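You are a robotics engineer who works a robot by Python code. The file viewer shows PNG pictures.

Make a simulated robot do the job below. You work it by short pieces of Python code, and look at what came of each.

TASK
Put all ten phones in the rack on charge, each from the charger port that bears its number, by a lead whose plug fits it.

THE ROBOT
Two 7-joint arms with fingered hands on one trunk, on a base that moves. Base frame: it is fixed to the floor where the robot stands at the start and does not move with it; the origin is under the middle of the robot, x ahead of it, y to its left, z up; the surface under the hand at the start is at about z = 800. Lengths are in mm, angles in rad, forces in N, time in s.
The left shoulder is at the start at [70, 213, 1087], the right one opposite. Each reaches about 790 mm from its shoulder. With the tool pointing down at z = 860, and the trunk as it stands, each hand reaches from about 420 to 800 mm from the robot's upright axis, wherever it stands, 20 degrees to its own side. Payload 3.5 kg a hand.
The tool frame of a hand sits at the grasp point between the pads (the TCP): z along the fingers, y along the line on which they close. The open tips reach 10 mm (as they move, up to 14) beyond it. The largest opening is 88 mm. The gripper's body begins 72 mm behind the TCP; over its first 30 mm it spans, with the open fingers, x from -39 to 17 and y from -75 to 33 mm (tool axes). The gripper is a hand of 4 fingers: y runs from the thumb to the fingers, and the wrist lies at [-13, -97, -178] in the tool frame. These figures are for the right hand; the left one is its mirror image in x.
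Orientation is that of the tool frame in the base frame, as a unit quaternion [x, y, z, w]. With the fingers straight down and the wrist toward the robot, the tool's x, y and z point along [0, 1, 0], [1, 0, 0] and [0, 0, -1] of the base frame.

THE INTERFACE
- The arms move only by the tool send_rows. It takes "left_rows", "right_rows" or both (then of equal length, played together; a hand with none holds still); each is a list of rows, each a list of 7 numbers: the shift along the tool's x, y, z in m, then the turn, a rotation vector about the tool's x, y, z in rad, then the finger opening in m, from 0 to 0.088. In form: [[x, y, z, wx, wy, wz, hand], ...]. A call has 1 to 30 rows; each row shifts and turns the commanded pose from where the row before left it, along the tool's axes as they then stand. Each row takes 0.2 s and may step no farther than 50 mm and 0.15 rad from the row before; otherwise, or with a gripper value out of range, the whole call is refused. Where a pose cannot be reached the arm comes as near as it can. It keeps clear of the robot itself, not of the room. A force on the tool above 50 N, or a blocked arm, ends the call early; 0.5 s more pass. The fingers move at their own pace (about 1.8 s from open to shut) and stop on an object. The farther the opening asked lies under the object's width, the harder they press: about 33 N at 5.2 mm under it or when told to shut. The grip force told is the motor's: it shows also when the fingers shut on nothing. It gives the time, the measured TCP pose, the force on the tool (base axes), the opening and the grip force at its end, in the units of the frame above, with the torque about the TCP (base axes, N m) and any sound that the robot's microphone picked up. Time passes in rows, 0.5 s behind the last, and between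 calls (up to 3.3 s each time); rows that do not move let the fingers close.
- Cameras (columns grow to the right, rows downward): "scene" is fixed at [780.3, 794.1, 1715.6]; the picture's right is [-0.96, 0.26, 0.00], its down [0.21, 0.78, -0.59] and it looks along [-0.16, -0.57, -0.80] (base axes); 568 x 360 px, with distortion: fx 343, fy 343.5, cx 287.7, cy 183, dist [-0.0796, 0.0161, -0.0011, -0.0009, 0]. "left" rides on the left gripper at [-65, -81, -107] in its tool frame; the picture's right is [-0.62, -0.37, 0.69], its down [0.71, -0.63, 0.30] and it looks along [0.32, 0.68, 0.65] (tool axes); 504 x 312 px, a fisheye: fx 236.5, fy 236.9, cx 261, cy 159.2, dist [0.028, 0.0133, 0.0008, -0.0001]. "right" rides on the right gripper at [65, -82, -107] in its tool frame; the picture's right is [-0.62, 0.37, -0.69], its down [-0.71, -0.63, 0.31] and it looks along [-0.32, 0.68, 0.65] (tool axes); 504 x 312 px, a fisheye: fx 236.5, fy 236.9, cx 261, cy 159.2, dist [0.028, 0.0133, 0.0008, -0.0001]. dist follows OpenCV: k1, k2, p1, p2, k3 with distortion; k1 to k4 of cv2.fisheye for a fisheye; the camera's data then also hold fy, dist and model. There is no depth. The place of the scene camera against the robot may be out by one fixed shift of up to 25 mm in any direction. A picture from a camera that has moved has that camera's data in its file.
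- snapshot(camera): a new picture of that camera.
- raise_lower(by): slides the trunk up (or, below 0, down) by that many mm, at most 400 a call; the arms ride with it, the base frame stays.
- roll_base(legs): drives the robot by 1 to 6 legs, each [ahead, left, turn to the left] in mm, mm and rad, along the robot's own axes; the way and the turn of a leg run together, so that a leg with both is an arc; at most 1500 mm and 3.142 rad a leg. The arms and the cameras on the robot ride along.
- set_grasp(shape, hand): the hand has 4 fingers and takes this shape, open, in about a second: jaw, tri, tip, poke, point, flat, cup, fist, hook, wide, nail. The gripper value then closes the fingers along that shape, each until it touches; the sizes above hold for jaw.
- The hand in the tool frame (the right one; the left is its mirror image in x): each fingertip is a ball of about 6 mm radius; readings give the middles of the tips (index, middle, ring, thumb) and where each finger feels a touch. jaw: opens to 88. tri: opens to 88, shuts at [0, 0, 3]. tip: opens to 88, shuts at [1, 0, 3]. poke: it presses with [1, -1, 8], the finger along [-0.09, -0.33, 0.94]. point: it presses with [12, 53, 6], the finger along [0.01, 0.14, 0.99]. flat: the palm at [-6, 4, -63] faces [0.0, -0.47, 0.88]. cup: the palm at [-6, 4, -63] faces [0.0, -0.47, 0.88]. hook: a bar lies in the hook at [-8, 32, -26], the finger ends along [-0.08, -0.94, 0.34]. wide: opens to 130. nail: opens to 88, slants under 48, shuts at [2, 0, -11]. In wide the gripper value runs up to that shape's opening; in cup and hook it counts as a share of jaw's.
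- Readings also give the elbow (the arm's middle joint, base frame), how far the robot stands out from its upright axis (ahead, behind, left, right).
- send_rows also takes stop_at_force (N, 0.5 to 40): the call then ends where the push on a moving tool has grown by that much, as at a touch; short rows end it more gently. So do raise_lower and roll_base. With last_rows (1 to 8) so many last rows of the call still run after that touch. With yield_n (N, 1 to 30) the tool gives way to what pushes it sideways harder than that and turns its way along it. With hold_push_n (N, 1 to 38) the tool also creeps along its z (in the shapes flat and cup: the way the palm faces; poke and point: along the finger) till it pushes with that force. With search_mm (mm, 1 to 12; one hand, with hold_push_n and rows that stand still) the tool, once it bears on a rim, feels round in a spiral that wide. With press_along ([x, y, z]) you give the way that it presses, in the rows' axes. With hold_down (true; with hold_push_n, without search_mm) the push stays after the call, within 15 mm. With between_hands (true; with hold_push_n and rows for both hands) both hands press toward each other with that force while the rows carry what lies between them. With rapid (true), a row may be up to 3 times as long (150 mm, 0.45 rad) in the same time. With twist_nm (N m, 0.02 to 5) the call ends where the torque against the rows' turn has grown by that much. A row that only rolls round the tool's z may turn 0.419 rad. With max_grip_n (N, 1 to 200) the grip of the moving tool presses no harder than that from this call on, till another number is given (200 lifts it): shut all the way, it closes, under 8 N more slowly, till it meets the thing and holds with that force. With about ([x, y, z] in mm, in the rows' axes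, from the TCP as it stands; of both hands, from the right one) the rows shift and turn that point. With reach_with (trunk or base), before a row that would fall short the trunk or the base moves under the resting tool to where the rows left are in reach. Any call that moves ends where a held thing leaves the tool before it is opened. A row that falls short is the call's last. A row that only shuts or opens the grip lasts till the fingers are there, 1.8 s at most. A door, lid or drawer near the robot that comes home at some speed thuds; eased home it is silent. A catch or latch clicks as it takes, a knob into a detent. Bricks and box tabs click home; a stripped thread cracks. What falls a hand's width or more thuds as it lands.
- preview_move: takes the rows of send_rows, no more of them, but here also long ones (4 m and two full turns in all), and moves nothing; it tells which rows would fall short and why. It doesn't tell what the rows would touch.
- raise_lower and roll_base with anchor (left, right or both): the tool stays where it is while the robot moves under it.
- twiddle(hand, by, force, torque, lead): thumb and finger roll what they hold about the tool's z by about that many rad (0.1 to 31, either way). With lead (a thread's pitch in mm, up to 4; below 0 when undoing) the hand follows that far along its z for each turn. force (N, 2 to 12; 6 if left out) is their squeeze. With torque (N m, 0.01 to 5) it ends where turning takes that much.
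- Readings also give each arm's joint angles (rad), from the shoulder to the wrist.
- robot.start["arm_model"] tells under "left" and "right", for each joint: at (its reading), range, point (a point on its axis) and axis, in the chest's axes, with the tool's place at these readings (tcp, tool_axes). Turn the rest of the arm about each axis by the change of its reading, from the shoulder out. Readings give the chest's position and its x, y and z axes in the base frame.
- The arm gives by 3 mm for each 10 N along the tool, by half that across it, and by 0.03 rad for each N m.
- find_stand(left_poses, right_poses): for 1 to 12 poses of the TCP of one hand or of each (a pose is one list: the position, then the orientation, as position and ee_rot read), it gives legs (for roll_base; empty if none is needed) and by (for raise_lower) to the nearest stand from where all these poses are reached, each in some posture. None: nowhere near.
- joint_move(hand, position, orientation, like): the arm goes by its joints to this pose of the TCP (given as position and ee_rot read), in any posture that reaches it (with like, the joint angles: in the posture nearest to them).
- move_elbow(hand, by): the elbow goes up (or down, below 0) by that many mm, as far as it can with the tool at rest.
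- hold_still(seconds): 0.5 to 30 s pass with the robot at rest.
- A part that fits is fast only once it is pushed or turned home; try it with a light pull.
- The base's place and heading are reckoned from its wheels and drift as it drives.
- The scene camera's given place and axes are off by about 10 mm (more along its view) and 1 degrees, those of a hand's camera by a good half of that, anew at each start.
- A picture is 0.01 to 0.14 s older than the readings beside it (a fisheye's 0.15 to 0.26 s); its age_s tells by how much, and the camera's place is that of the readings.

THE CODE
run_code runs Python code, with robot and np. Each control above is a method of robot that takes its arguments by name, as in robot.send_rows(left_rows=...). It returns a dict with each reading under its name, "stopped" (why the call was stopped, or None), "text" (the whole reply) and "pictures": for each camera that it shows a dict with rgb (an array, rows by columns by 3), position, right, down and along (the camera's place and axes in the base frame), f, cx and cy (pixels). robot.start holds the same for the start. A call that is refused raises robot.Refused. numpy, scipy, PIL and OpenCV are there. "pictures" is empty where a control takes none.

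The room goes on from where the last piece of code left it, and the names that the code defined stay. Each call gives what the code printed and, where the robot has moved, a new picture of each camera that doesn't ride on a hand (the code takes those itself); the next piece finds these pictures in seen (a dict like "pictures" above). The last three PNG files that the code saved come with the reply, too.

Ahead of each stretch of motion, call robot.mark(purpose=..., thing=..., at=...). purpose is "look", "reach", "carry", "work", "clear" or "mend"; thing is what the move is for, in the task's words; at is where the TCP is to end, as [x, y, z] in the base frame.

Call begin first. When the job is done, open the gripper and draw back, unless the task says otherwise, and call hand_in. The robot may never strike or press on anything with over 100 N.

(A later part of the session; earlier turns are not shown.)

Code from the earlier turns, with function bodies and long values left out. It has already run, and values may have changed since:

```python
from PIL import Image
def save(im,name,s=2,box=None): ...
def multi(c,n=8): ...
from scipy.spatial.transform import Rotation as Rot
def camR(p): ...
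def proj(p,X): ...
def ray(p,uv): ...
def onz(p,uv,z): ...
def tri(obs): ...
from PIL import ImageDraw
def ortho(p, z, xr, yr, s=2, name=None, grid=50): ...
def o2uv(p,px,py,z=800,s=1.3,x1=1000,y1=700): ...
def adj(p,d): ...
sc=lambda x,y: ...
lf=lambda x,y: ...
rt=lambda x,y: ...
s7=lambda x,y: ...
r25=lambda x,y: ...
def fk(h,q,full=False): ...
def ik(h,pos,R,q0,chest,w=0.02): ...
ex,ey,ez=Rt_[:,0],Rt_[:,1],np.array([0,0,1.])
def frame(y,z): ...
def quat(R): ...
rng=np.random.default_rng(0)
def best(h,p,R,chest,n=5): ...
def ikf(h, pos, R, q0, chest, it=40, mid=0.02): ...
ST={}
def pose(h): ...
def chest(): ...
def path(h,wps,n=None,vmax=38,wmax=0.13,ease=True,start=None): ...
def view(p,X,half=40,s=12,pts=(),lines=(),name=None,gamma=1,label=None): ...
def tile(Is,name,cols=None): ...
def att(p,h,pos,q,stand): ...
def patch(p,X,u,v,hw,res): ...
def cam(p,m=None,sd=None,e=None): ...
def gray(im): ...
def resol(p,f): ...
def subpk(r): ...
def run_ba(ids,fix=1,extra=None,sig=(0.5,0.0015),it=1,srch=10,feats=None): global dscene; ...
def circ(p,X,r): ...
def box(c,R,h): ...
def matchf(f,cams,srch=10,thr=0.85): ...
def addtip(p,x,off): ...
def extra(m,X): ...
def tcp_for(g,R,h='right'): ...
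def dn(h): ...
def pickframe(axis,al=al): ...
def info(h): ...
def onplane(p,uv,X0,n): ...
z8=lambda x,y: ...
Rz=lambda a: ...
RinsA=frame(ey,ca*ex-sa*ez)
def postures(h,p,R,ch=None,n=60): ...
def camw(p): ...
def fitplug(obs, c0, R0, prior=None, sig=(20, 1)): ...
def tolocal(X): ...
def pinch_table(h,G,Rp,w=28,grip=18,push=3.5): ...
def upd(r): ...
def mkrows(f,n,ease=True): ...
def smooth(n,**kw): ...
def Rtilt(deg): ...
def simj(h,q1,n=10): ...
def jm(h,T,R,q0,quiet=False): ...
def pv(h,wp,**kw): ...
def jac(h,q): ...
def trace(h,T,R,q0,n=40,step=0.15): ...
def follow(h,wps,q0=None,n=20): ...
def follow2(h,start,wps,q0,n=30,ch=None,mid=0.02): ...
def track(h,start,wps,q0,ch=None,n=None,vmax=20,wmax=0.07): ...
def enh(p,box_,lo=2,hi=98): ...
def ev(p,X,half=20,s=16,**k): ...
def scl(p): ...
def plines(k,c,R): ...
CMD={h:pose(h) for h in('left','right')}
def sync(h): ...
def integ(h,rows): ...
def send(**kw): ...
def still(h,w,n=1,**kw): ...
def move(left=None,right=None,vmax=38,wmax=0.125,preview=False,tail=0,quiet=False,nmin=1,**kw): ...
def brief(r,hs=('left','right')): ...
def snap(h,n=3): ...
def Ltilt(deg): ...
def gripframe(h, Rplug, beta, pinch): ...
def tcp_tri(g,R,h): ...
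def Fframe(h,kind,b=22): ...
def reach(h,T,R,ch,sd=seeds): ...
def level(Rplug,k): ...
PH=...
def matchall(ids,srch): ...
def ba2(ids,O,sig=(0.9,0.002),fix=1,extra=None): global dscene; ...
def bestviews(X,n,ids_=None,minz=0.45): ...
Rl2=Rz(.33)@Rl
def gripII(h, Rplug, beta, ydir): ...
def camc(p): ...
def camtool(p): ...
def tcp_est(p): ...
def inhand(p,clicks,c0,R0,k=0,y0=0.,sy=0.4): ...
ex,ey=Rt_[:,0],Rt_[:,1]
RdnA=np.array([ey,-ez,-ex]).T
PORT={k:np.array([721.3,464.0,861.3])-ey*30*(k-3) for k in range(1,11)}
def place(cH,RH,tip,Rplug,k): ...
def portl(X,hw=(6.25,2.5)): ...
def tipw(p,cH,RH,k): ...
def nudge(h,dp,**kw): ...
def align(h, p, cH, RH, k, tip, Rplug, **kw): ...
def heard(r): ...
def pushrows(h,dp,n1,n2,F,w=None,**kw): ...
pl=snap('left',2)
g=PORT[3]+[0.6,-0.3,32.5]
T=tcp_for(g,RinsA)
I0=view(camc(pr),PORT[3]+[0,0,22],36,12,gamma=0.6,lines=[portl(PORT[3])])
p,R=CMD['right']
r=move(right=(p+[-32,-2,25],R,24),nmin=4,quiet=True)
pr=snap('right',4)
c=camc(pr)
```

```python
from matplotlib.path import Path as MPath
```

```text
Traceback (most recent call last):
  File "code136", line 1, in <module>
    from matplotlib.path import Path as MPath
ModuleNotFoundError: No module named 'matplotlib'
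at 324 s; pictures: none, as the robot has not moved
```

```python
def seg(a,b,r,r2=None,st=7):
    a=np.array(a,float);b=np.array(b,float);n=max(2,int(np.linalg.norm(b-a)/st)+1);r2=r if r2 is None else r2
    return np.c_[np.linspace(a,b,n),np.linspace(r,r2,n)]
def handS(h,w=10,shape='tip'):
    g=6+w/2;S=[]
    def fing(x0,xt):
        return [seg((x0,27,-58),(x0,26+w*.2,-30),7.5,7),seg((x0,26+w*.2,-30),((x0+xt)/2,g+11-w*.08,-12),7,6.5),seg(((x0+xt)/2,g+11-w*.08,-12),(xt,g,3),6.5,6)]
    def curl(x0): return [seg((x0,25,-58),(x0,13,-30),7,6.5),seg((x0,13,-30),(x0,-2,-40),6.5,6),seg((x0,-2,-40),(x0,-3,-52),6)]
    S+=fing(7,1 if shape in('tip','nail') else 5)
    S+=curl(-7.5) if shape in('tip','nail') else fing(-8,-9)
    S+=curl(-22) if shape!='jaw' else fing(-22,-23)
    S+=[seg((0,-g,3),(1,-g-9,-14),6,7),seg((1,-g-9,-14),(2,-28-w*.18,-38),7,9),seg((2,-28-w*.18,-38),(3,-35,-85),11,14)]
    for x in(-25,-11,3): S.append(seg((x,20,-68),(x,-58,-112),13.5,15,st=10))
    S.append(seg((-12,-55,-120),(-13,-97,-178),30,34,st=14))
    S.append(np.array([[67,-87,-112,19.]]));S.append(seg((20,-85,-120),(60,-87,-115),10))
    S=np.vstack(S)
    if h=='left': S[:,0]*=-1
    return S
def armS(h,q,ch=None):
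    ch=ch or chest();P=fk(h,q,True)[2]@ch[1].T+ch[0]
    return np.vstack([seg(P[1],P[3],50,45,st=30),seg(P[3],P[4],45,40,st=30),seg(P[4],P[5],40,42,st=30),seg(P[5],P[6],42,38,st=30)])
Rtab=np.array([ex,ey,ez]).T
PN=list(PH)
SOCK={n:np.array([813,521,PH[n][2]],float)-ey*30*i for i,n in enumerate(PN)}
def boxes():
    B={'table':(np.array([700,0,780.]),(320,640,20)),'charger':(PORT[5]-ey*15-ex*14+[0,0,-30.6],(32,160,30.7)),'rack':(SOCK['orange']*[1,1,0]-ey*15+[0,0,822],(58,165,24)),'wall':(np.array([1100,400,1000.]),(98,2000,1000))}
    for n in PN: B[n]=(SOCK[n]*[1,1,0]+[0,0,(PH[n][2]+820)/2],(PHW.get(n,40),6,(PH[n][2]-820)/2))
    for k in DONEA: B['A%d'%k]=(PORT[k]+[0,0,14],(4,8,14))
    for n in DONEP: B['P'+n]=(SOCK[n]+[0,0,14],(6,4,14))
    return B
PHW={};DONEA=[3];DONEP=[]
def clear(S,skip=()):
    out={}
    for k,(c,hw) in boxes().items():
        if k in skip: continue
        d=np.abs((S[:,:3]-c)@Rtab)-np.array(hw);out[k]=(np.linalg.norm(np.maximum(d,0),axis=1)+np.minimum(d.max(1),0)-S[:,3]).min()
    k=min(out,key=out.get);return round(out[k],1),k
def worldS(h,p,R,w=10,shape='tip'):
    S=handS(h,w,shape).copy();S[:,:3]=S[:,:3]@R.T+p;return S
def ssd(A,B): return (np.linalg.norm(A[:,None,:3]-B[None,:,:3],axis=2)-A[:,None,3]-B[None,:,3]).min()
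def vcam(h,p,R):
    q=dict(camtool(LASTP[h]));q['position']=p+R@q['position']
    for k in('right','down','along'): q[k]=R@q[k]
    return q
LASTP={'right':pr,'left':pl}
def occl(C,X,S):
    d=X-C;L=np.linalg.norm(d);d=d/L;t=np.clip((S[:,:3]-C)@d,0,L);return (np.linalg.norm(C+t[:,None]*d-S[:,:3],axis=1)-S[:,3]).min()
def visible(h,p,R,X,w=10,shape='tip',other=None):
    q=vcam(h,p,R);u=proj(q,X);S=worldS(h,p,R,w,shape)[:-7]
    if (X-q['position'])@q['along']<0: return -99,u
    m=min(u[0]-20,484-u[0],u[1]-8,304-u[1])
    o=occl(q['position'],X,S)
    if other is not None: o=min(o,occl(q['position'],X,other))
    return min(m,o),u
# overlay the model on the right picture to check it
q=camtool(pr);S=handS('right',24)[:-7];I=Image.fromarray(pr['rgb'].astype(np.uint8)).resize((1512,936));D=ImageDraw.Draw(I)
for s in S[::2]:
    if np.linalg.norm(s[:3]-q['position'])>s[3]+25: D.line([tuple(x*3+1) for x in proj(q,circ(q,s[:3],s[3]))],fill=(0,255,0))
I.save('z.png')
```

```text
at 324 s; pictures: z.png
```

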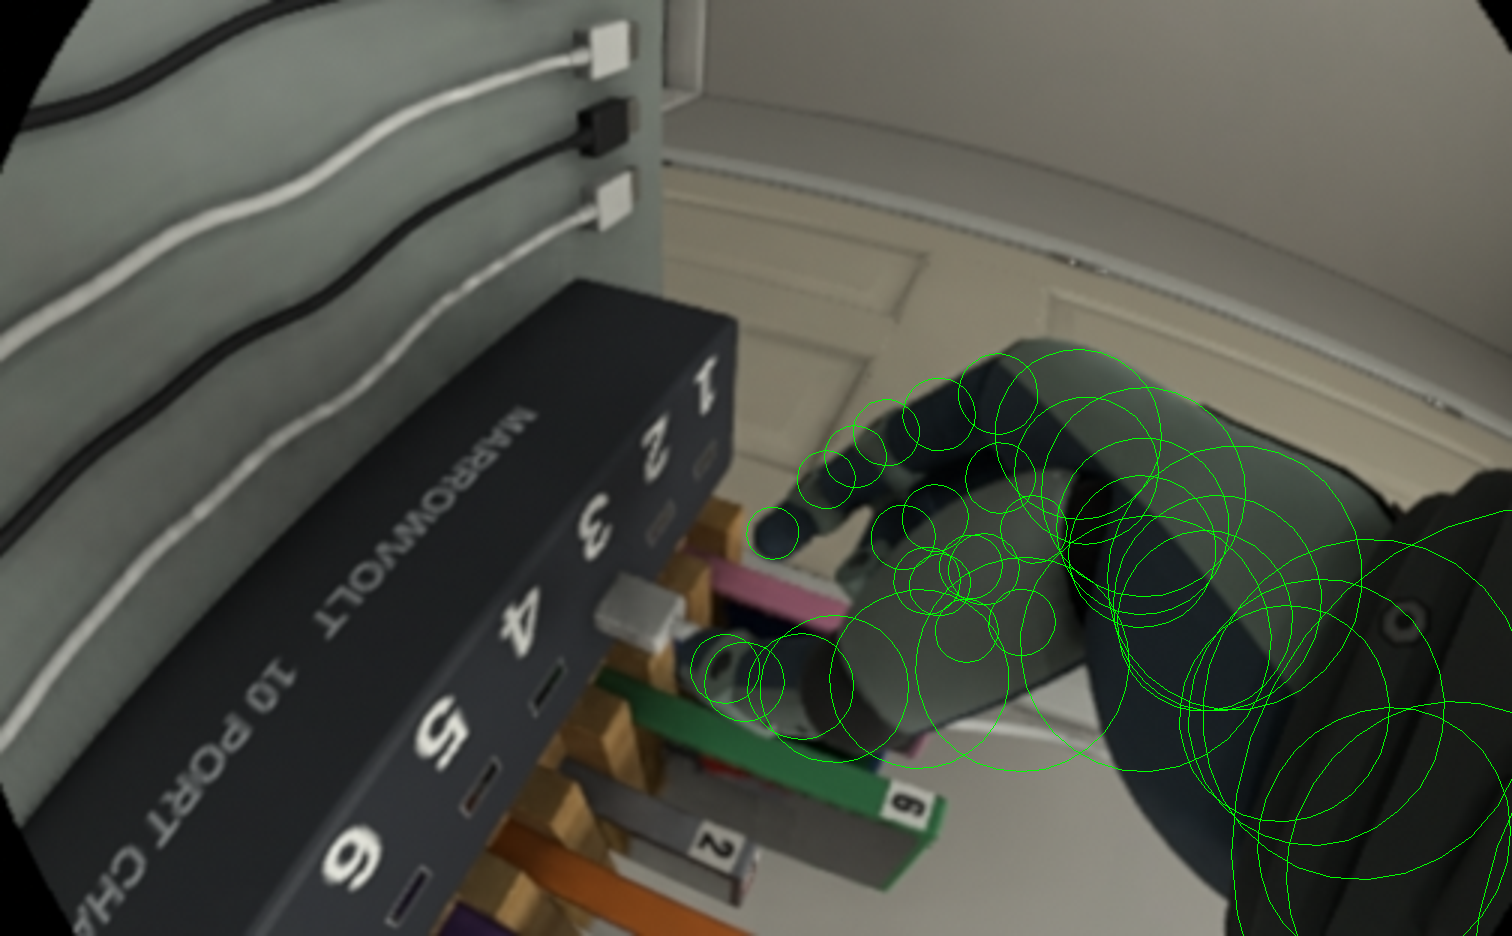

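```python
def qof(h): return np.array(ST[h+'_joint angles'],float)
def viewsearch(h,Xs,other,dist=(110,180),el=(8,32),az=None,n=6000,p0=None,R0=None,w=10,shape='tip',rot=1.3,marg=15,cost=None,q0=None,top=6):
    if p0 is None: p0,R0=CMD[h]
    q0=qof(h) if q0 is None else q0;out=[];cp=camtool(LASTP[h])['position']
    for i in range(n):
        v=rng.normal(size=3);R=Rot.from_rotvec(v/np.linalg.norm(v)*rot*rng.uniform()**.6).as_matrix()@R0
        e=np.radians(rng.uniform(*el));a=np.radians(rng.uniform(*(az or(90,270))));d=rng.uniform(*dist)
        C=Xs[0]+d*np.array([np.cos(e)*np.cos(a),np.cos(e)*np.sin(a),np.sin(e)]);p=C-R@cp
        al=R@camtool(LASTP[h])['along']
        if al@(Xs[0]-C)/d<0.6: continue
        if min(visible(h,p,R,X,w,shape,other)[0] for X in Xs)<4: continue
        S=worldS(h,p,R,w,shape);c1=clear(S)
        if c1[0]<marg: continue
        c2=ssd(S,other)
        if c2<marg+5: continue
        cs=np.linalg.norm(p-p0)/100+Rot.from_matrix(R@R0.T).magnitude()*2.5+d/60+(cost(p,R,C) if cost else 0)
        out.append((cs,p,R,d,np.degrees(e),np.degrees(a),c1,c2))
    out.sort(key=lambda o:o[0]);res=[]
    for o in out[:60]:
        T=track(h,(p0,R0),[(o[1],o[2],w)],q0)
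        if T[-1,7]>1.5 or T[:,8].min()<0.08: continue
        A=armS(h,T[-1,:7]);c3=min(clear(A)[0],ssd(A,other))
        if c3<10: continue
        res.append(o);print(len(res)-1,'cost %.2f'%o[0],o[1].round(),'rot',np.degrees(Rot.from_matrix(o[2]@R0.T).as_rotvec()).round(),'d %.0f el %.0f az %.0f'%o[3:6],o[6],'%.0f %.0f'%(o[7],c3),T[-1,:7].round(2),visible(h,o[1],o[2],Xs[0],w,shape)[1].round())
        if len(res)>=top: break
    return res
S_=SOCK['pink'];pL=S_+[0,0,25]
T=track('left',CMD['left'],[(pL,Rl2,0)],qof('left'));print(T[-1].round(2))
other=np.vstack([worldS('left',pL,Rl2,3,'tri'),armS('left',T[-1,:7])])
res=viewsearch('right',[S_,S_+[0,0,12]],other,dist=(110,200),n=30000,rot=1.6)
```

```text
[ 1.91  0.26  0.89  0.95  0.63 -0.34 -0.53  0.01  0.66]
0 cost 5.08 [ 844.  458. 1009.] rot [0. 0. 1.] d 188 el 24 az 238 (np.float64(29.8), 'green') 26 38 [ 1.88 -0.09  0.59  0.84 -0.07 -0.28 -1.73] [232.  92.]
1 cost 5.08 [866. 450. 993.] rot [-4. -0. -4.] d 172 el 21 az 242 (np.float64(19.7), 'green') 24 39 [ 1.79 -0.18  0.55  0.64  0.03 -0.31 -1.73] [262.  61.]
2 cost 5.11 [826. 451. 997.] rot [-1. -2.  2.] d 199 el 18 az 235 (np.float64(18.2), 'green') 31 44 [ 1.94 -0.04  0.57  1.04 -0.09 -0.13 -1.78] [250. 110.]
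3 cost 5.16 [754. 556. 973.] rot [ 4. -1. 22.] d 172 el 10 az 211 (np.float64(17.0), 'pink') 24 17 [ 1.85 -0.13  0.61  1.04 -0.31 -0.2  -1.89] [210. 286.]
4 cost 5.28 [852. 439. 996.] rot [-0.  2. -5.] d 188 el 21 az 239 (np.float64(17.8), 'green') 35 48 [ 1.87 -0.1   0.58  0.83  0.02 -0.25 -1.68] [254.  71.]
5 cost 5.32 [848. 445. 998.] rot [-6. -2. -8.] d 180 el 22 az 233 (np.float64(17.9), 'green') 26 24 [ 1.91 -0.16  0.57  0.89  0.14 -0.13 -1.69] [262.  72.]
at 324 s; pictures: none, as the robot has not moved
```

```python
cord=np.vstack([seg((721,464,885),(722,464,950),4,14),seg((722,464,950),(750,480,1030),14,25),seg((750,480,1030),(800,500,1040),25)])
other2=np.vstack([other,cord])
_vis=visible
def visible(h,p,R,X,w=10,shape='tip',other=None):
    return _vis(h,p,R,X,w,shape,None if other is None else other[:NOCC[0]])
NOCC=[len(other)]
res=viewsearch('right',[S_,S_+[0,0,12]],other2,dist=(110,210),n=60000,rot=2.0,marg=12,top=10,cost=lambda p,R,C:3*(p[0]>730 and p[1]>420))
```

```text
0 cost 5.78 [872. 412. 976.] rot [ 2.  8. -7.] d 196 el 16 az 248 (np.float64(19.3), 'green') 32 76 [ 1.72 -0.1   0.58  0.54 -0.01 -0.45 -1.64] [276.  35.]
1 cost 6.07 [850. 409. 998.] rot [  9.  -2. -18.] d 193 el 15 az 235 (np.float64(31.7), 'orange') 21 65 [ 1.93  0.02  0.64  1.12  0.06  0.16 -1.56] [243.  32.]
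2 cost 6.08 [843. 398. 985.] rot [ -2.  -2. -22.] d 195 el 14 az 232 (np.float64(18.9), 'orange') 20 51 [ 1.95 -0.08  0.61  1.09  0.27  0.12 -1.54] [289.  30.]
3 cost 6.11 [894. 420. 982.] rot [-12.  -9.   3.] d 192 el 13 az 256 (np.float64(16.0), 'green') 30 58 [ 1.68 -0.18  0.44  0.46 -0.07 -0.35 -1.91] [331.  37.]
4 cost 6.30 [845. 400. 993.] rot [ -2.  12. -17.] d 210 el 25 az 238 (np.float64(26.1), 'orange') 26 65 [ 1.91 -0.1   0.59  0.81  0.22 -0.34 -1.53] [269.  42.]
5 cost 6.30 [ 875.  401. 1003.] rot [12. -8. -8.] d 202 el 10 az 248 (np.float64(26.6), 'teal') 43 72 [ 1.82  0.07  0.58  0.96 -0.24  0.06 -1.73] [246.  12.]
6 cost 6.34 [832. 401. 982.] rot [  6.  11. -26.] d 200 el 20 az 230 (np.float64(16.5), 'orange') 23 62 [ 1.94 -0.04  0.67  1.01  0.28 -0.09 -1.39] [260.  40.]
7 cost 6.35 [863. 402. 974.] rot [  5.  17. -14.] d 203 el 21 az 246 (np.float64(13.1), 'orange') 41 88 [ 1.68 -0.13  0.6   0.4   0.08 -0.62 -1.51] [262.  32.]
8 cost 6.40 [ 726.  560. 1004.] rot [ -6. -28.  32.] d 185 el 11 az 212 (np.float64(55.8), 'pink') 23 54 [ 2.03 -0.16  0.46  1.37 -0.48  0.19 -2.32] [117. 247.]
9 cost 6.44 [ 864.  408. 1008.] rot [19. -6. -4.] d 207 el 9 az 247 (np.float64(30.5), 'teal') 40 71 [ 1.79  0.12  0.6   0.97 -0.38 -0.   -1.73] [219.  36.]
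at 324 s; pictures: none, as the robot has not moved
```

```python
def pathcheck(h,wps,other=None,start=None,q0=None,w=10,shape='tip',skip=(),n=24,show=True):
    start=start or CMD[h];q0=qof(h) if q0 is None else q0
    f,L=path(h,wps,start=start);T=track(h,start,wps,q0,n=max(n,int(L*2)));m1=(999,'');m2=999;m3=(999,'')
    for i,u in enumerate(np.linspace(0,1,max(n,int(L*2))+1)[:len(T)]):
        p,R,w_=f(u);S=worldS(h,p,R,w_,shape);A=armS(h,T[i,:7]);c=clear(S,skip);m1=min(m1,c+(round(u,2),));m3=min(m3,clear(A,skip))
        if other is not None: m2=min(m2,ssd(np.vstack([S,A]),other))
    if show: print(h,'rows %.0f hand'%L,m1,'arm',m3,'other %.0f'%m2,'ikerr %.1f margin %.2f'%(T[:,7].max(),T[:,8].min()),T[-1,:7].round(2))
    return T
def bodyS(h,shape=None):
    p,R=CMD[h];return np.vstack([worldS(h,p,R,ST[h+'_width'],shape or ST[h+'_shape']),armS(h,qof(h))])
res=viewsearch('right',[S_,S_+[0,0,15],S_+[0,0,40]],other2,dist=(120,190),el=(15,35),az=(205,250),n=40000,rot=0.7,marg=12,top=8,p0=np.array([843,398,985.]),R0=res[2][2],q0=[1.95,-0.08,0.61,1.09,0.27,0.12,-1.54],cost=lambda p,R,C:np.linalg.norm(C-S_)/20)
```

```text
at 324 s; pictures: none, as the robot has not moved
```

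```python
Rv=Rot.from_rotvec(np.radians([-2,-2,-22])).as_matrix()@RinsA
res=viewsearch('right',[S_,S_+[0,0,10]],other2,dist=(120,190),el=(12,35),az=(200,250),n=60000,rot=0.9,marg=12,top=8,p0=np.array([843,398,985.]),R0=Rv,q0=[1.95,-0.08,0.61,1.09,0.27,0.12,-1.54],cost=lambda p,R,C:np.linalg.norm(C-S_)/15)
```

```text
0 cost 12.96 [ 893.  455. 1008.] rot [ 29. -10.   5.] d 130 el 12 az 240 (np.float64(24.2), 'orange') 17 41 [ 1.66 -0.05  0.71  0.72 -0.22  0.14 -1.54] [169.  19.]
1 cost 13.21 [889. 446. 986.] rot [16.  5.  1.] d 142 el 22 az 239 (np.float64(31.6), 'green') 20 43 [ 1.62 -0.23  0.68  0.33  0.13 -0.31 -1.5 ] [211.  19.]
2 cost 13.29 [ 899.  461. 1014.] rot [23. -3.  7.] d 136 el 23 az 243 (np.float64(43.3), 'orange') 23 49 [ 1.63 -0.15  0.73  0.45 -0.09 -0.17 -1.55] [159.  20.]
3 cost 13.46 [888. 443. 999.] rot [11.  5. -0.] d 147 el 27 az 238 (np.float64(41.2), 'green') 19 43 [ 1.66 -0.27  0.63  0.32  0.21 -0.34 -1.51] [203.  15.]
4 cost 13.48 [ 888.  477. 1045.] rot [ 27. -14.  13.] d 132 el 23 az 240 (np.float64(43.4), 'orange') 18 44 [ 1.7  -0.06  0.7   0.7  -0.31  0.08 -1.62] [115.  38.]
5 cost 13.49 [ 888.  458. 1016.] rot [24. -4.  5.] d 139 el 22 az 238 (np.float64(45.6), 'green') 17 46 [ 1.72 -0.07  0.73  0.71 -0.08  0.01 -1.52] [159.  33.]
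6 cost 13.52 [880. 442. 968.] rot [22. 10. -2.] d 143 el 18 az 237 (np.float64(23.0), 'green') 23 43 [ 1.63 -0.18  0.74  0.42  0.14 -0.28 -1.43] [221.  27.]
7 cost 13.58 [ 897.  458. 1045.] rot [ 36. -13.   6.] d 131 el 23 az 241 (np.float64(42.3), 'orange') 18 55 [ 1.67 -0.02  0.76  0.71 -0.31  0.16 -1.51] [83. 28.]
at 324 s; pictures: none, as the robot has not moved
```

```python
Rv=Rot.from_rotvec(np.radians([18,0,-6])).as_matrix()@RinsA;pv_=np.array([868,432,1008.])
cordnow=np.vstack([seg((721,464,885),(725,464,950),4,12),seg((725,464,950),(735,470,1150),12,20)])
oth=np.vstack([bodyS('left'),cordnow])
wp=[((672,410,965),Rot.from_rotvec(np.radians([5,0,-4])).as_matrix()@RinsA,10),((735,385,1005),Rot.from_rotvec(np.radians([10,0,-8])).as_matrix()@RinsA,4),((820,395,1010),Rv,4),(pv_,Rv,4)]
T=pathcheck('right',wp,oth)
print(visible('right',pv_,Rv,S_,4,'tip',other),visible('right',pv_,Rv,S_+[0,0,40],4,'tip',None),vcam('right',pv_,Rv)['position'],np.linalg.norm(vcam('right',pv_,Rv)['position']-S_))
othR=np.vstack([worldS('right',pv_,Rv,4),armS('right',T[-1,:7])])
print(ssd(othR,cord))
wl=[(S_+[-20,0,90],Rl2,0),(S_+[0,0,45],Rl2,0)]
pathcheck('left',wl,othR,shape='tri')
print(pv('right',wp));print(pv('left',wl))
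```

```text
right rows 8 hand (np.float64(24.4), 'A3', np.float64(0.0)) arm (np.float64(83.1), 'teal') other 22 ikerr 0.0 margin 0.39 [ 1.77  0.04  0.64  0.83 -0.25 -0.13 -1.62]
(np.float64(15.884905603948347), array([204.779,  46.731])) (np.float64(40.597059245705594), array([258.292,  48.597])) [ 735.65   359.17  1013.336] 186.02650947259374
21.87577124950368
left rows 4 hand (np.float64(33.3), 'pink', np.float64(1.0)) arm (np.float64(142.4), 'pink') other 51 ikerr 0.0 margin 0.58 [ 1.95  0.25  0.89  0.93  0.66 -0.38 -0.53]
every row is in reach
every row is in reach
at 329 s; pictures: scene
```

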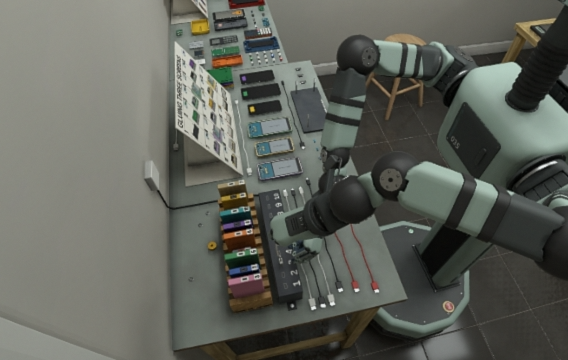

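```python
robot.mark(purpose='carry',thing='USB-C plug of the white lead, to the pink phone (3)',at=[float(x) for x in S_+[0,0,45]])
wl=[(CMD['left'][0]+[15,5,-5],Rl2,0),(S_+[-20,0,90],Rl2,0),(S_+[0,0,45],Rl2,0)]
r=smooth(18,left=wl,right=wp,tail=1)
pr=snap('right',4);pl=snap('left',4);save(pr,'r.png',3);save(pl,'l.png',3)
ev(camc(pr),S_+[0,0,25],45,11,name='z.png',pts=[S_])
```

```text
t 333.5 stopped=None
 left p=[814.7, 520.8, 1009.1] F=[1.0, 0.5, -1.3] w=3.3 g=14.7 q=[ 1.96  0.25  0.87  0.96  0.64 -0.38 -0.5 ]
   touch [[-2.9, -1.6, 1.5], [4.4, 8.5, 4.3], None, [-0.4, -1.1, 1.7]]
 right p=[867.4, 431.4, 1008.7] F=[0.2, -0.7, 0.5] w=3.7 g=0.0 q=[ 1.8   0.05  0.61  0.88 -0.27 -0.1  -1.59]
  err left [ 1.7 -0.2  0.1] [-0.3 -0.1 -0.1]
  err right [-0.6 -0.6  0.7] [ 0.1  0.1 -0.1]
at 334 s; pictures: scene, r.png, l.png, z.png
```

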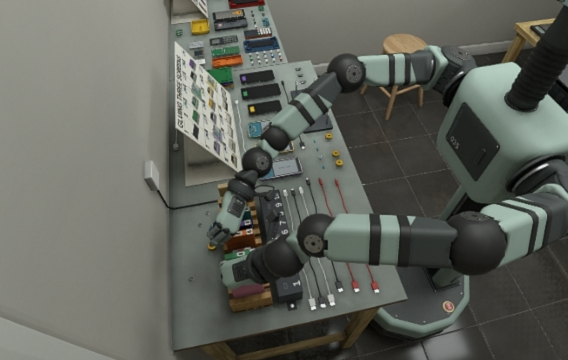

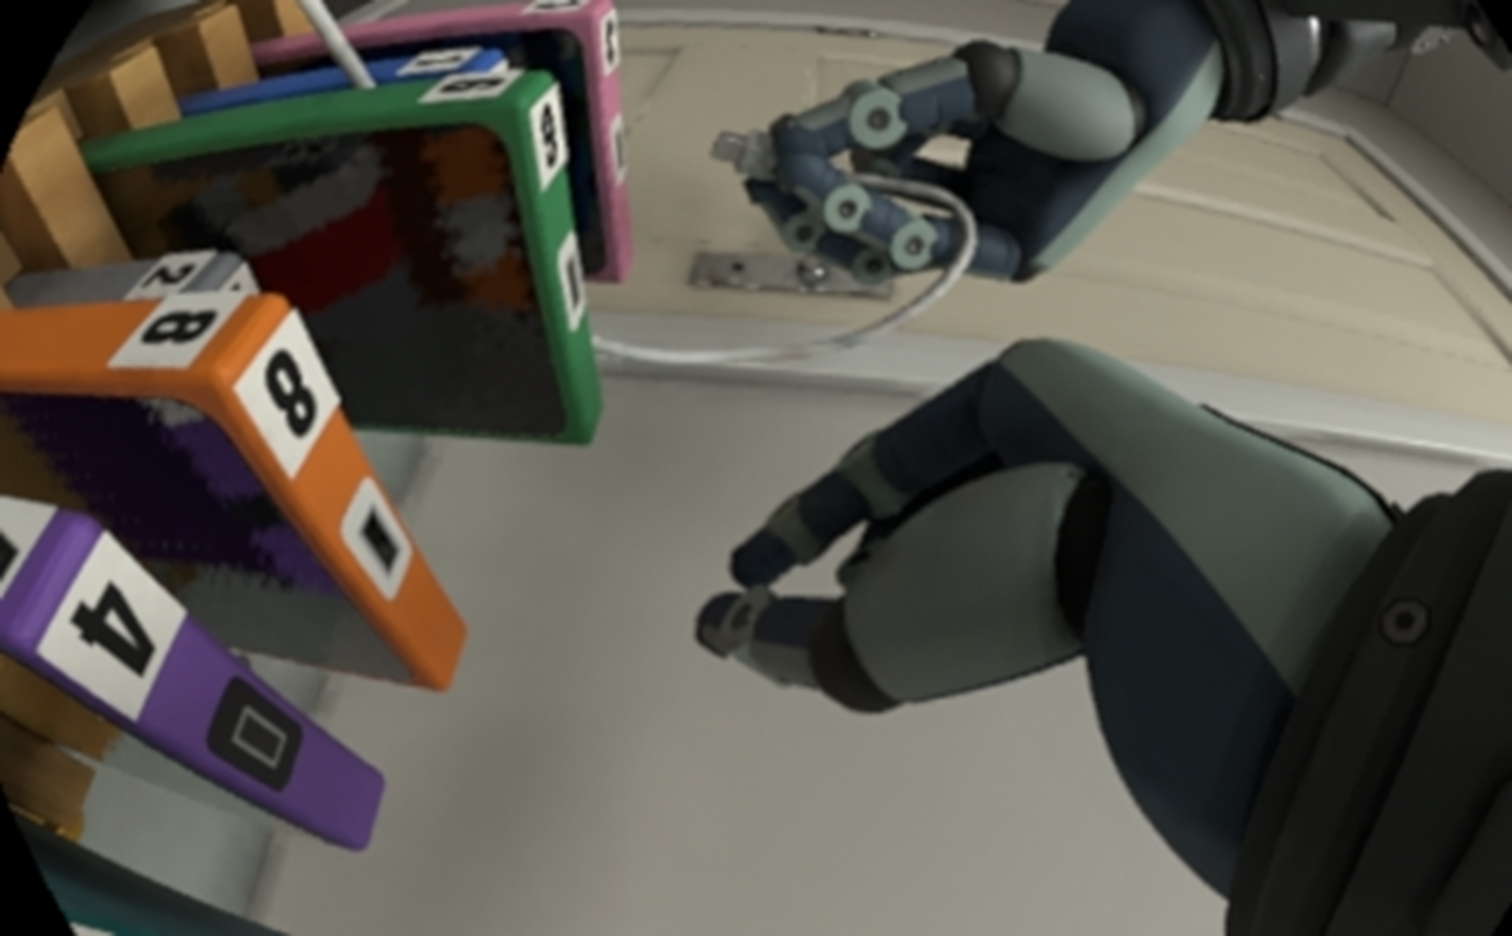

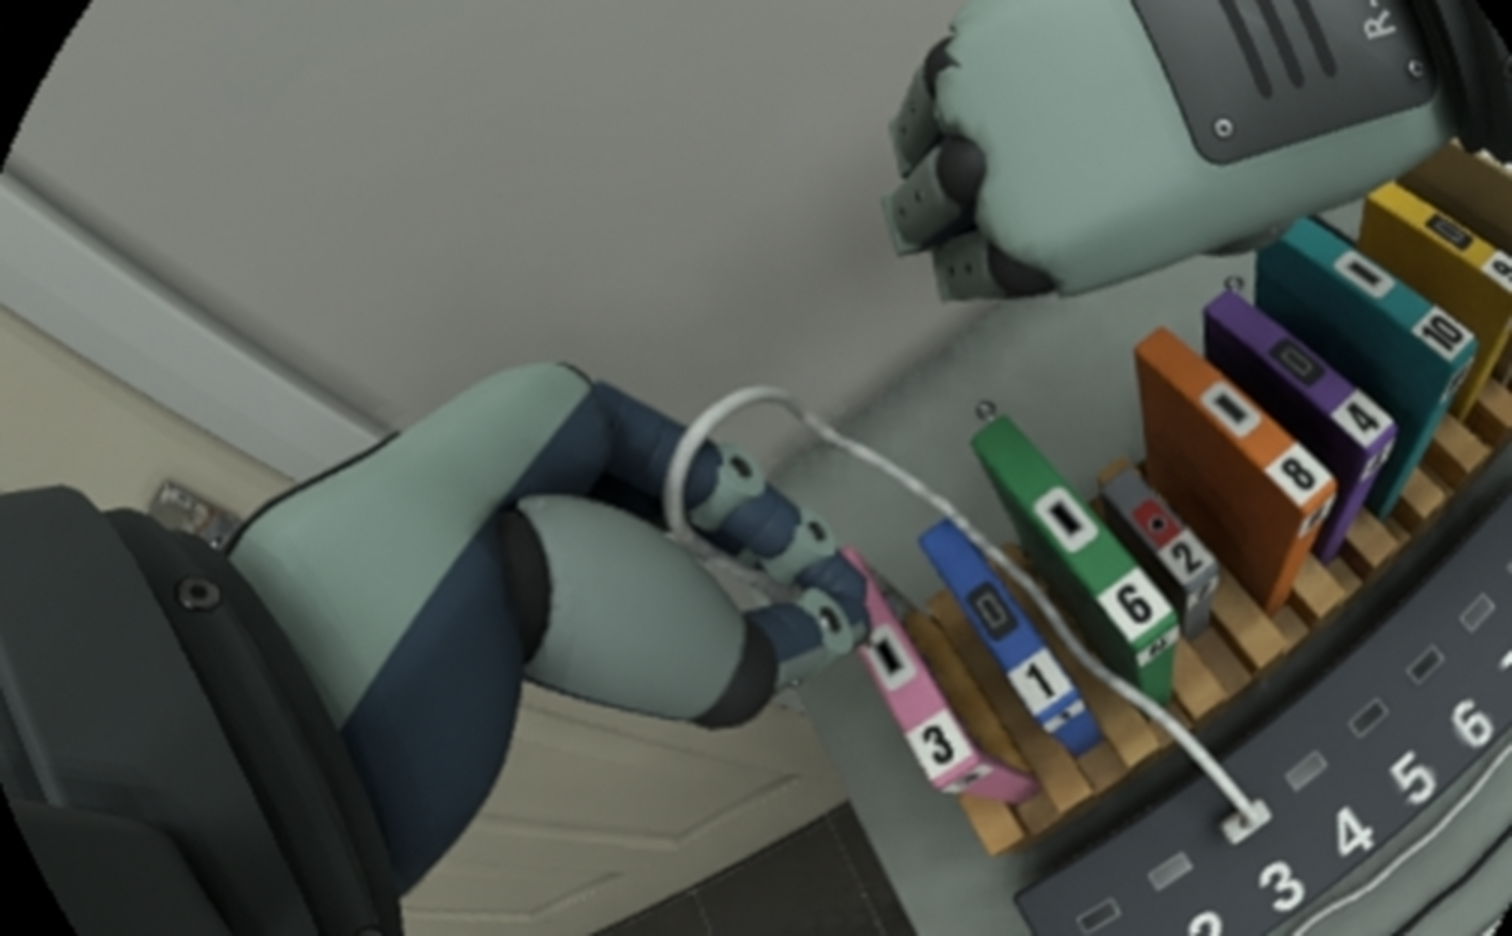

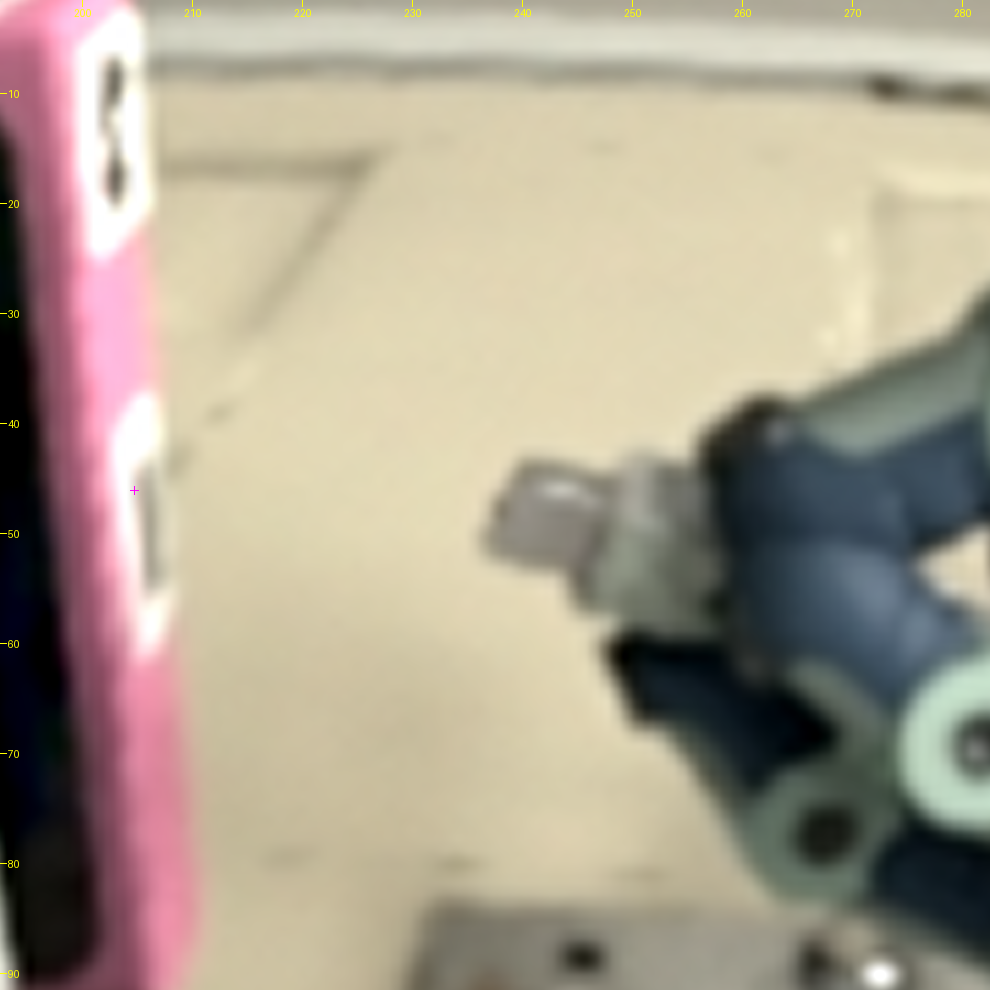

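```python
pr=snap('right',16);pl=snap('left',16);cr=camc(pr);cl_=camc(pl)
tile([ev(cr,(250,52),18,26),ev(cl_,(288,214),18,26)],'z.png')
tile([ev(cl_,SOCK[n],16,15,pts=[SOCK[n]],label=n) for n in PN[:6]]+[ev(cr,SOCK[n],24,10,pts=[SOCK[n]],label=n) for n in('pink','green','orange','purple')],'z2.png',4)
```

```text
at 334 s; pictures: z.png, z2.png
```

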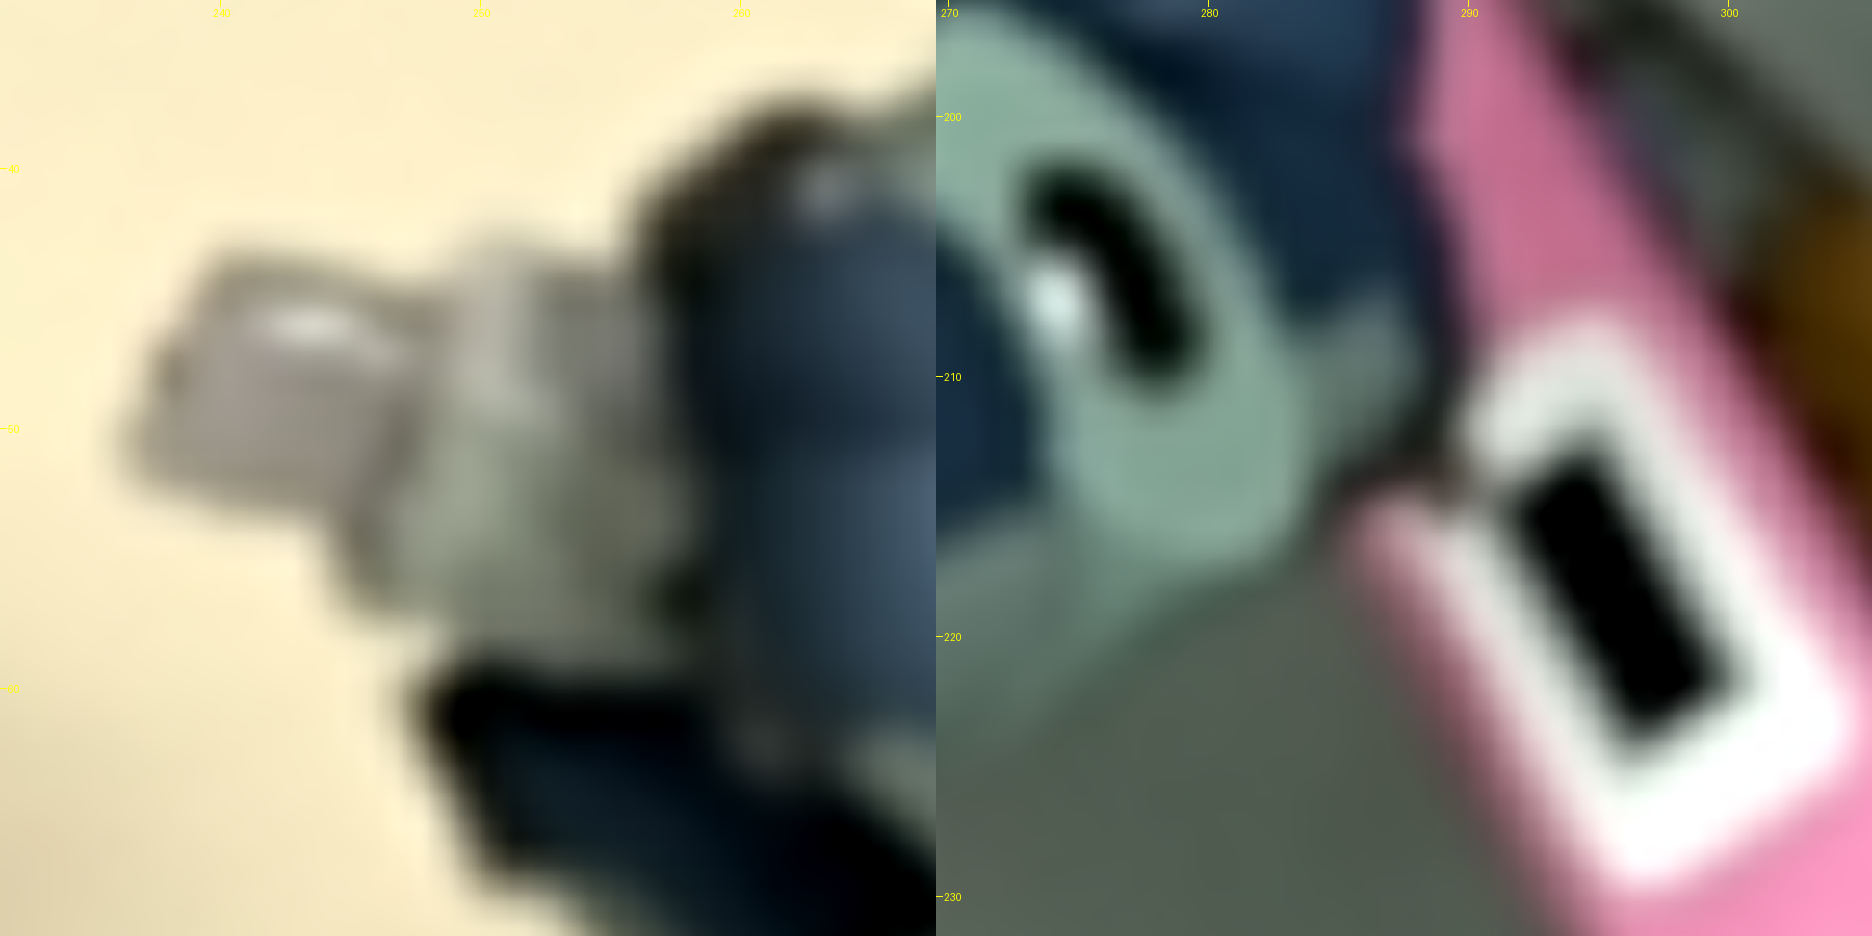

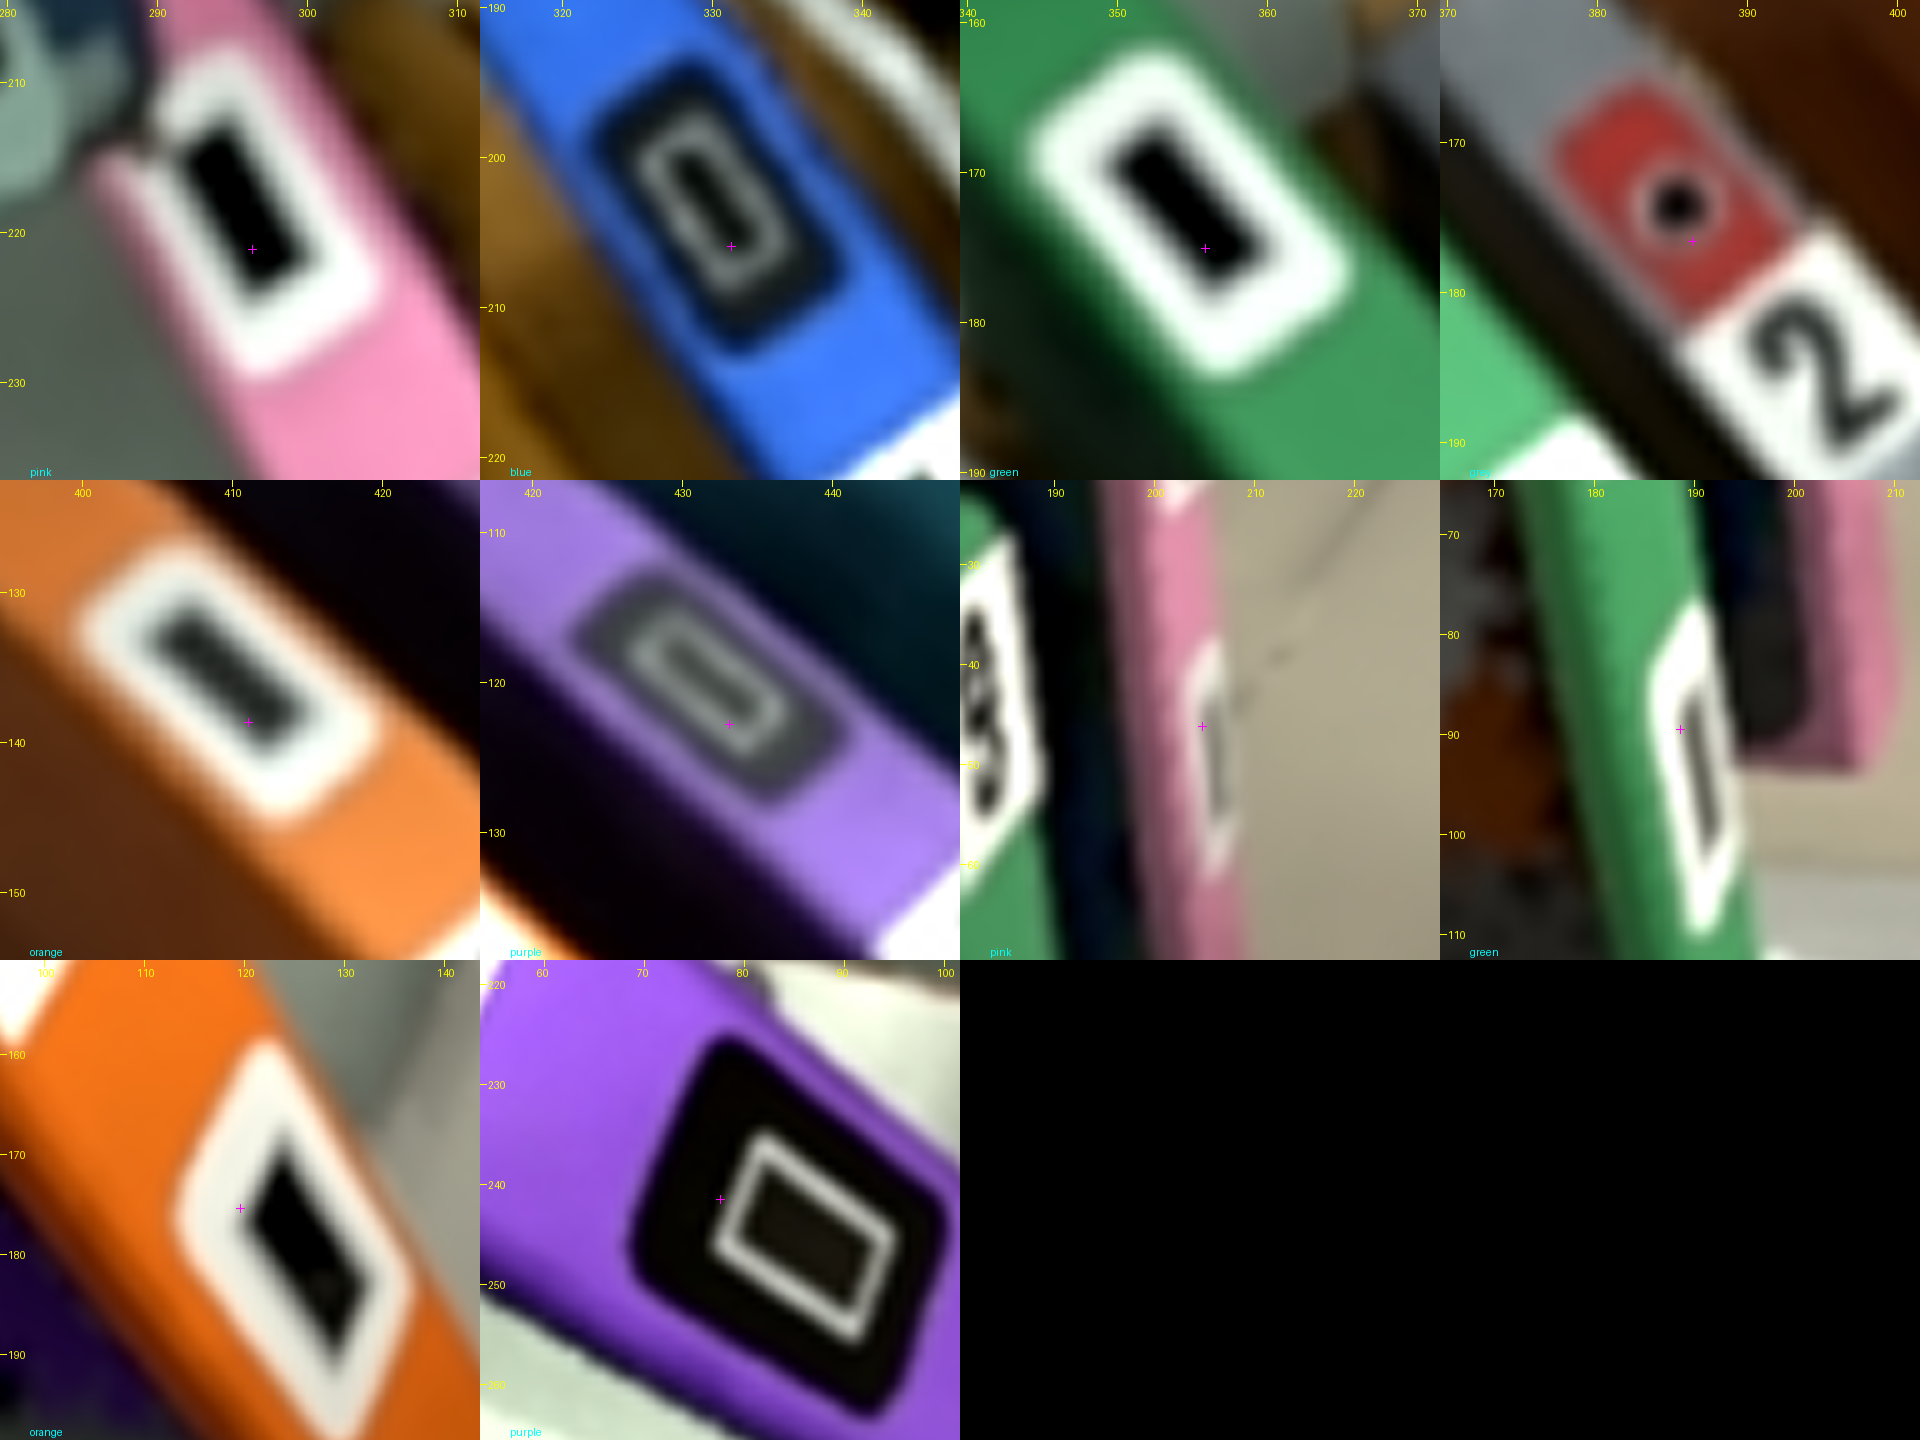

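```python
uL=dict(pink=(295.8,218.5),blue=(330.3,203.2),green=(354.7,172.6),grey=(385.4,174.2),orange=(409.7,136.1),purple=(431.7,119.6))
uR=dict(pink=(206.1,49.2),green=(190.8,93.6),orange=(126.4,179.6),purple=(85.9,245.3))
for n in uR:
    X,e=tri([(cl_,uL[n]),(cr,uR[n])]);print(n,X.round(1),(X-SOCK[n]).round(1),e)
for n in uL: print(n,(onz(cl_,uL[n],SOCK[n][2]+1)-SOCK[n]).round(1))
z=951.5
for u in [(82.1,234.4),(95.3,245.3),(90.9,256.2),(76.8,246.2),(82.6,236.8),(93,245.6),(90,253.7),(79.2,245.6)]: print(((onz(cr,u,z)-onz(cr,uR['purple'],z))@Rtab).round(2))
z=957.5
for u in [(124,166.3),(133.3,182.8),(129.3,193),(119.2,175.8)]: print(((onz(cr,u,z)-onz(cr,uR['orange'],z))@Rtab).round(2))
tile([ev(cl_,PORT[k],14,14,lines=[portl(PORT[k])],label=str(k)) for k in(1,2,4,5,6,7)]+[ev(cl_,SOCK[n],14,14,pts=[SOCK[n]],label=n) for n in('teal','yellow')],'z.png',4)
```

```text
pink [814.9 520.  965. ] [ 1.9 -1.   1. ] [array([-0. , -0.2]), array([-0.1, -0.2])]
green [812.8 460.5 971. ] [ 2.1 -0.6  1. ] [array([-0.1, -0.3]), array([-0.2, -0.4])]
orange [810.3 401.  959.3] [ 2.  -0.1  2.3] [array([-0. , -0.3]), array([-0.4, -0.6])]
purple [809.4 371.  953.5] [ 2.2 -0.1  2.5] [array([0. , 0.1]), array([0.1, 0.2])]
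pink [ 1.8 -0.9  1. ]
blue [ 2.2 -0.8  1. ]
green [ 1.9 -0.5  1. ]
grey [ 2.2 -0.7  1. ]
orange [ 2.2 -0.5  1. ]
purple [ 2.9 -1.2  1. ]
[-4.3   2.55  0.  ]
[5.48 2.21 0.  ]
[ 5.17 -2.52  0.  ]
[-4.64 -2.25  0.  ]
[-3.55  1.93  0.  ]
[4.15 1.55 0.  ]
[ 4.11 -1.86  0.  ]
[-3.53 -1.56  0.  ]
[-5.43  2.77  0.  ]
[5.75 2.39 0.  ]
[ 5.96 -2.85  0.  ]
[-5.56 -2.14  0.  ]
at 334 s; pictures: z.png
```

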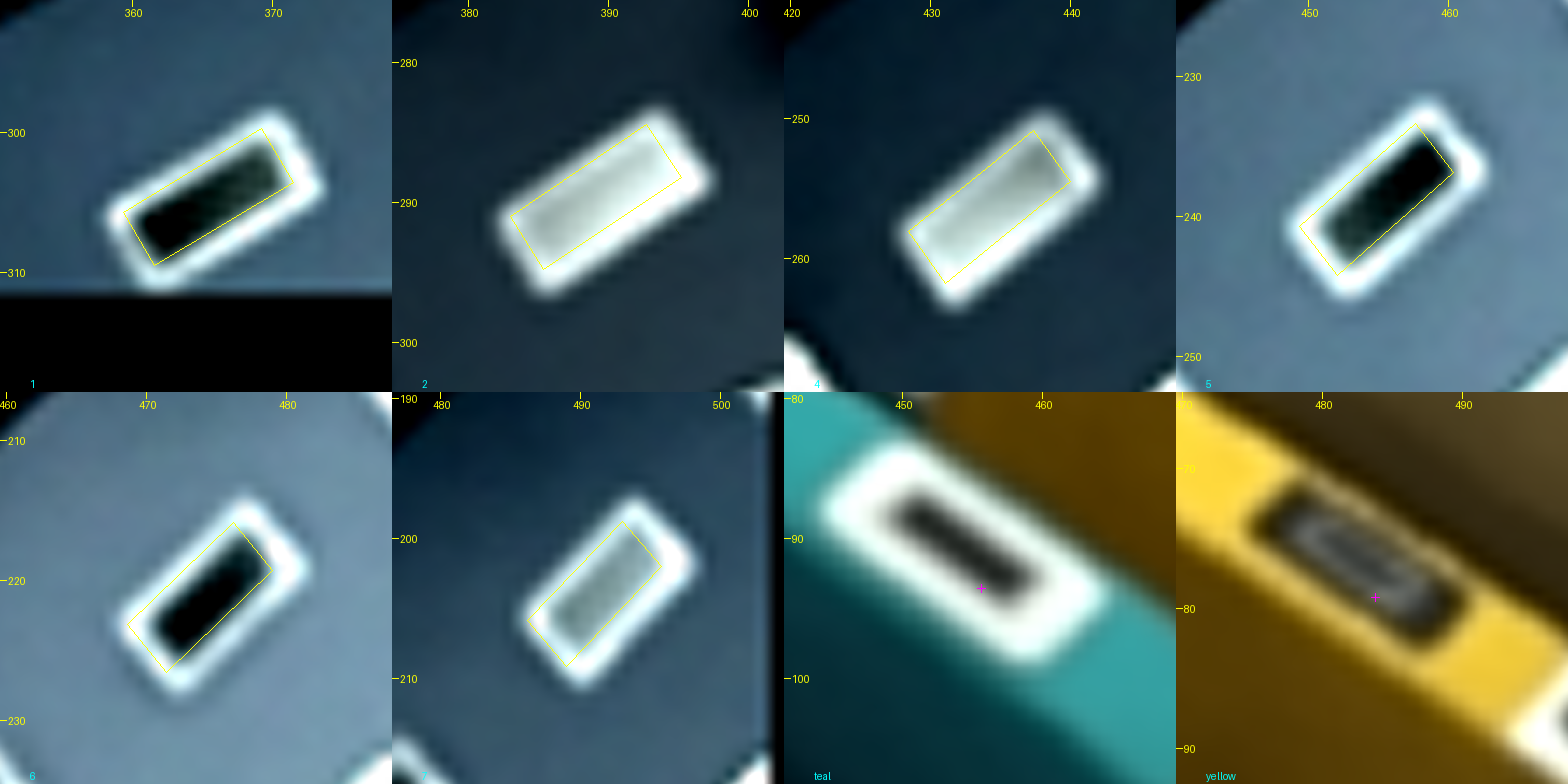

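```python
for n in PN: SOCK[n]=SOCK[n]+[2.0,-0.7,1.3]
SOCK['pink']=np.array([814.9,520,965.]);SOCK['green']=np.array([812.7,460.4,971.1]);SOCK['orange']=np.array([810.3,400.7,958.8]);SOCK['purple']=np.array([809.3,370.7,953.])
S_=SOCK['pink']
tile([ev(cr,(275,58),40,12),ev(cl_,(256,195),40,12)],'z.png')
print(ST['left_fingertips'])
```

```text
[[-5.6, -0.4, 0.5], [6.7, 11.4, 4.9], [21.1, -4.4, -54.7], [-2.3, -5.0, 1.1]]
at 334 s; pictures: z.png
```

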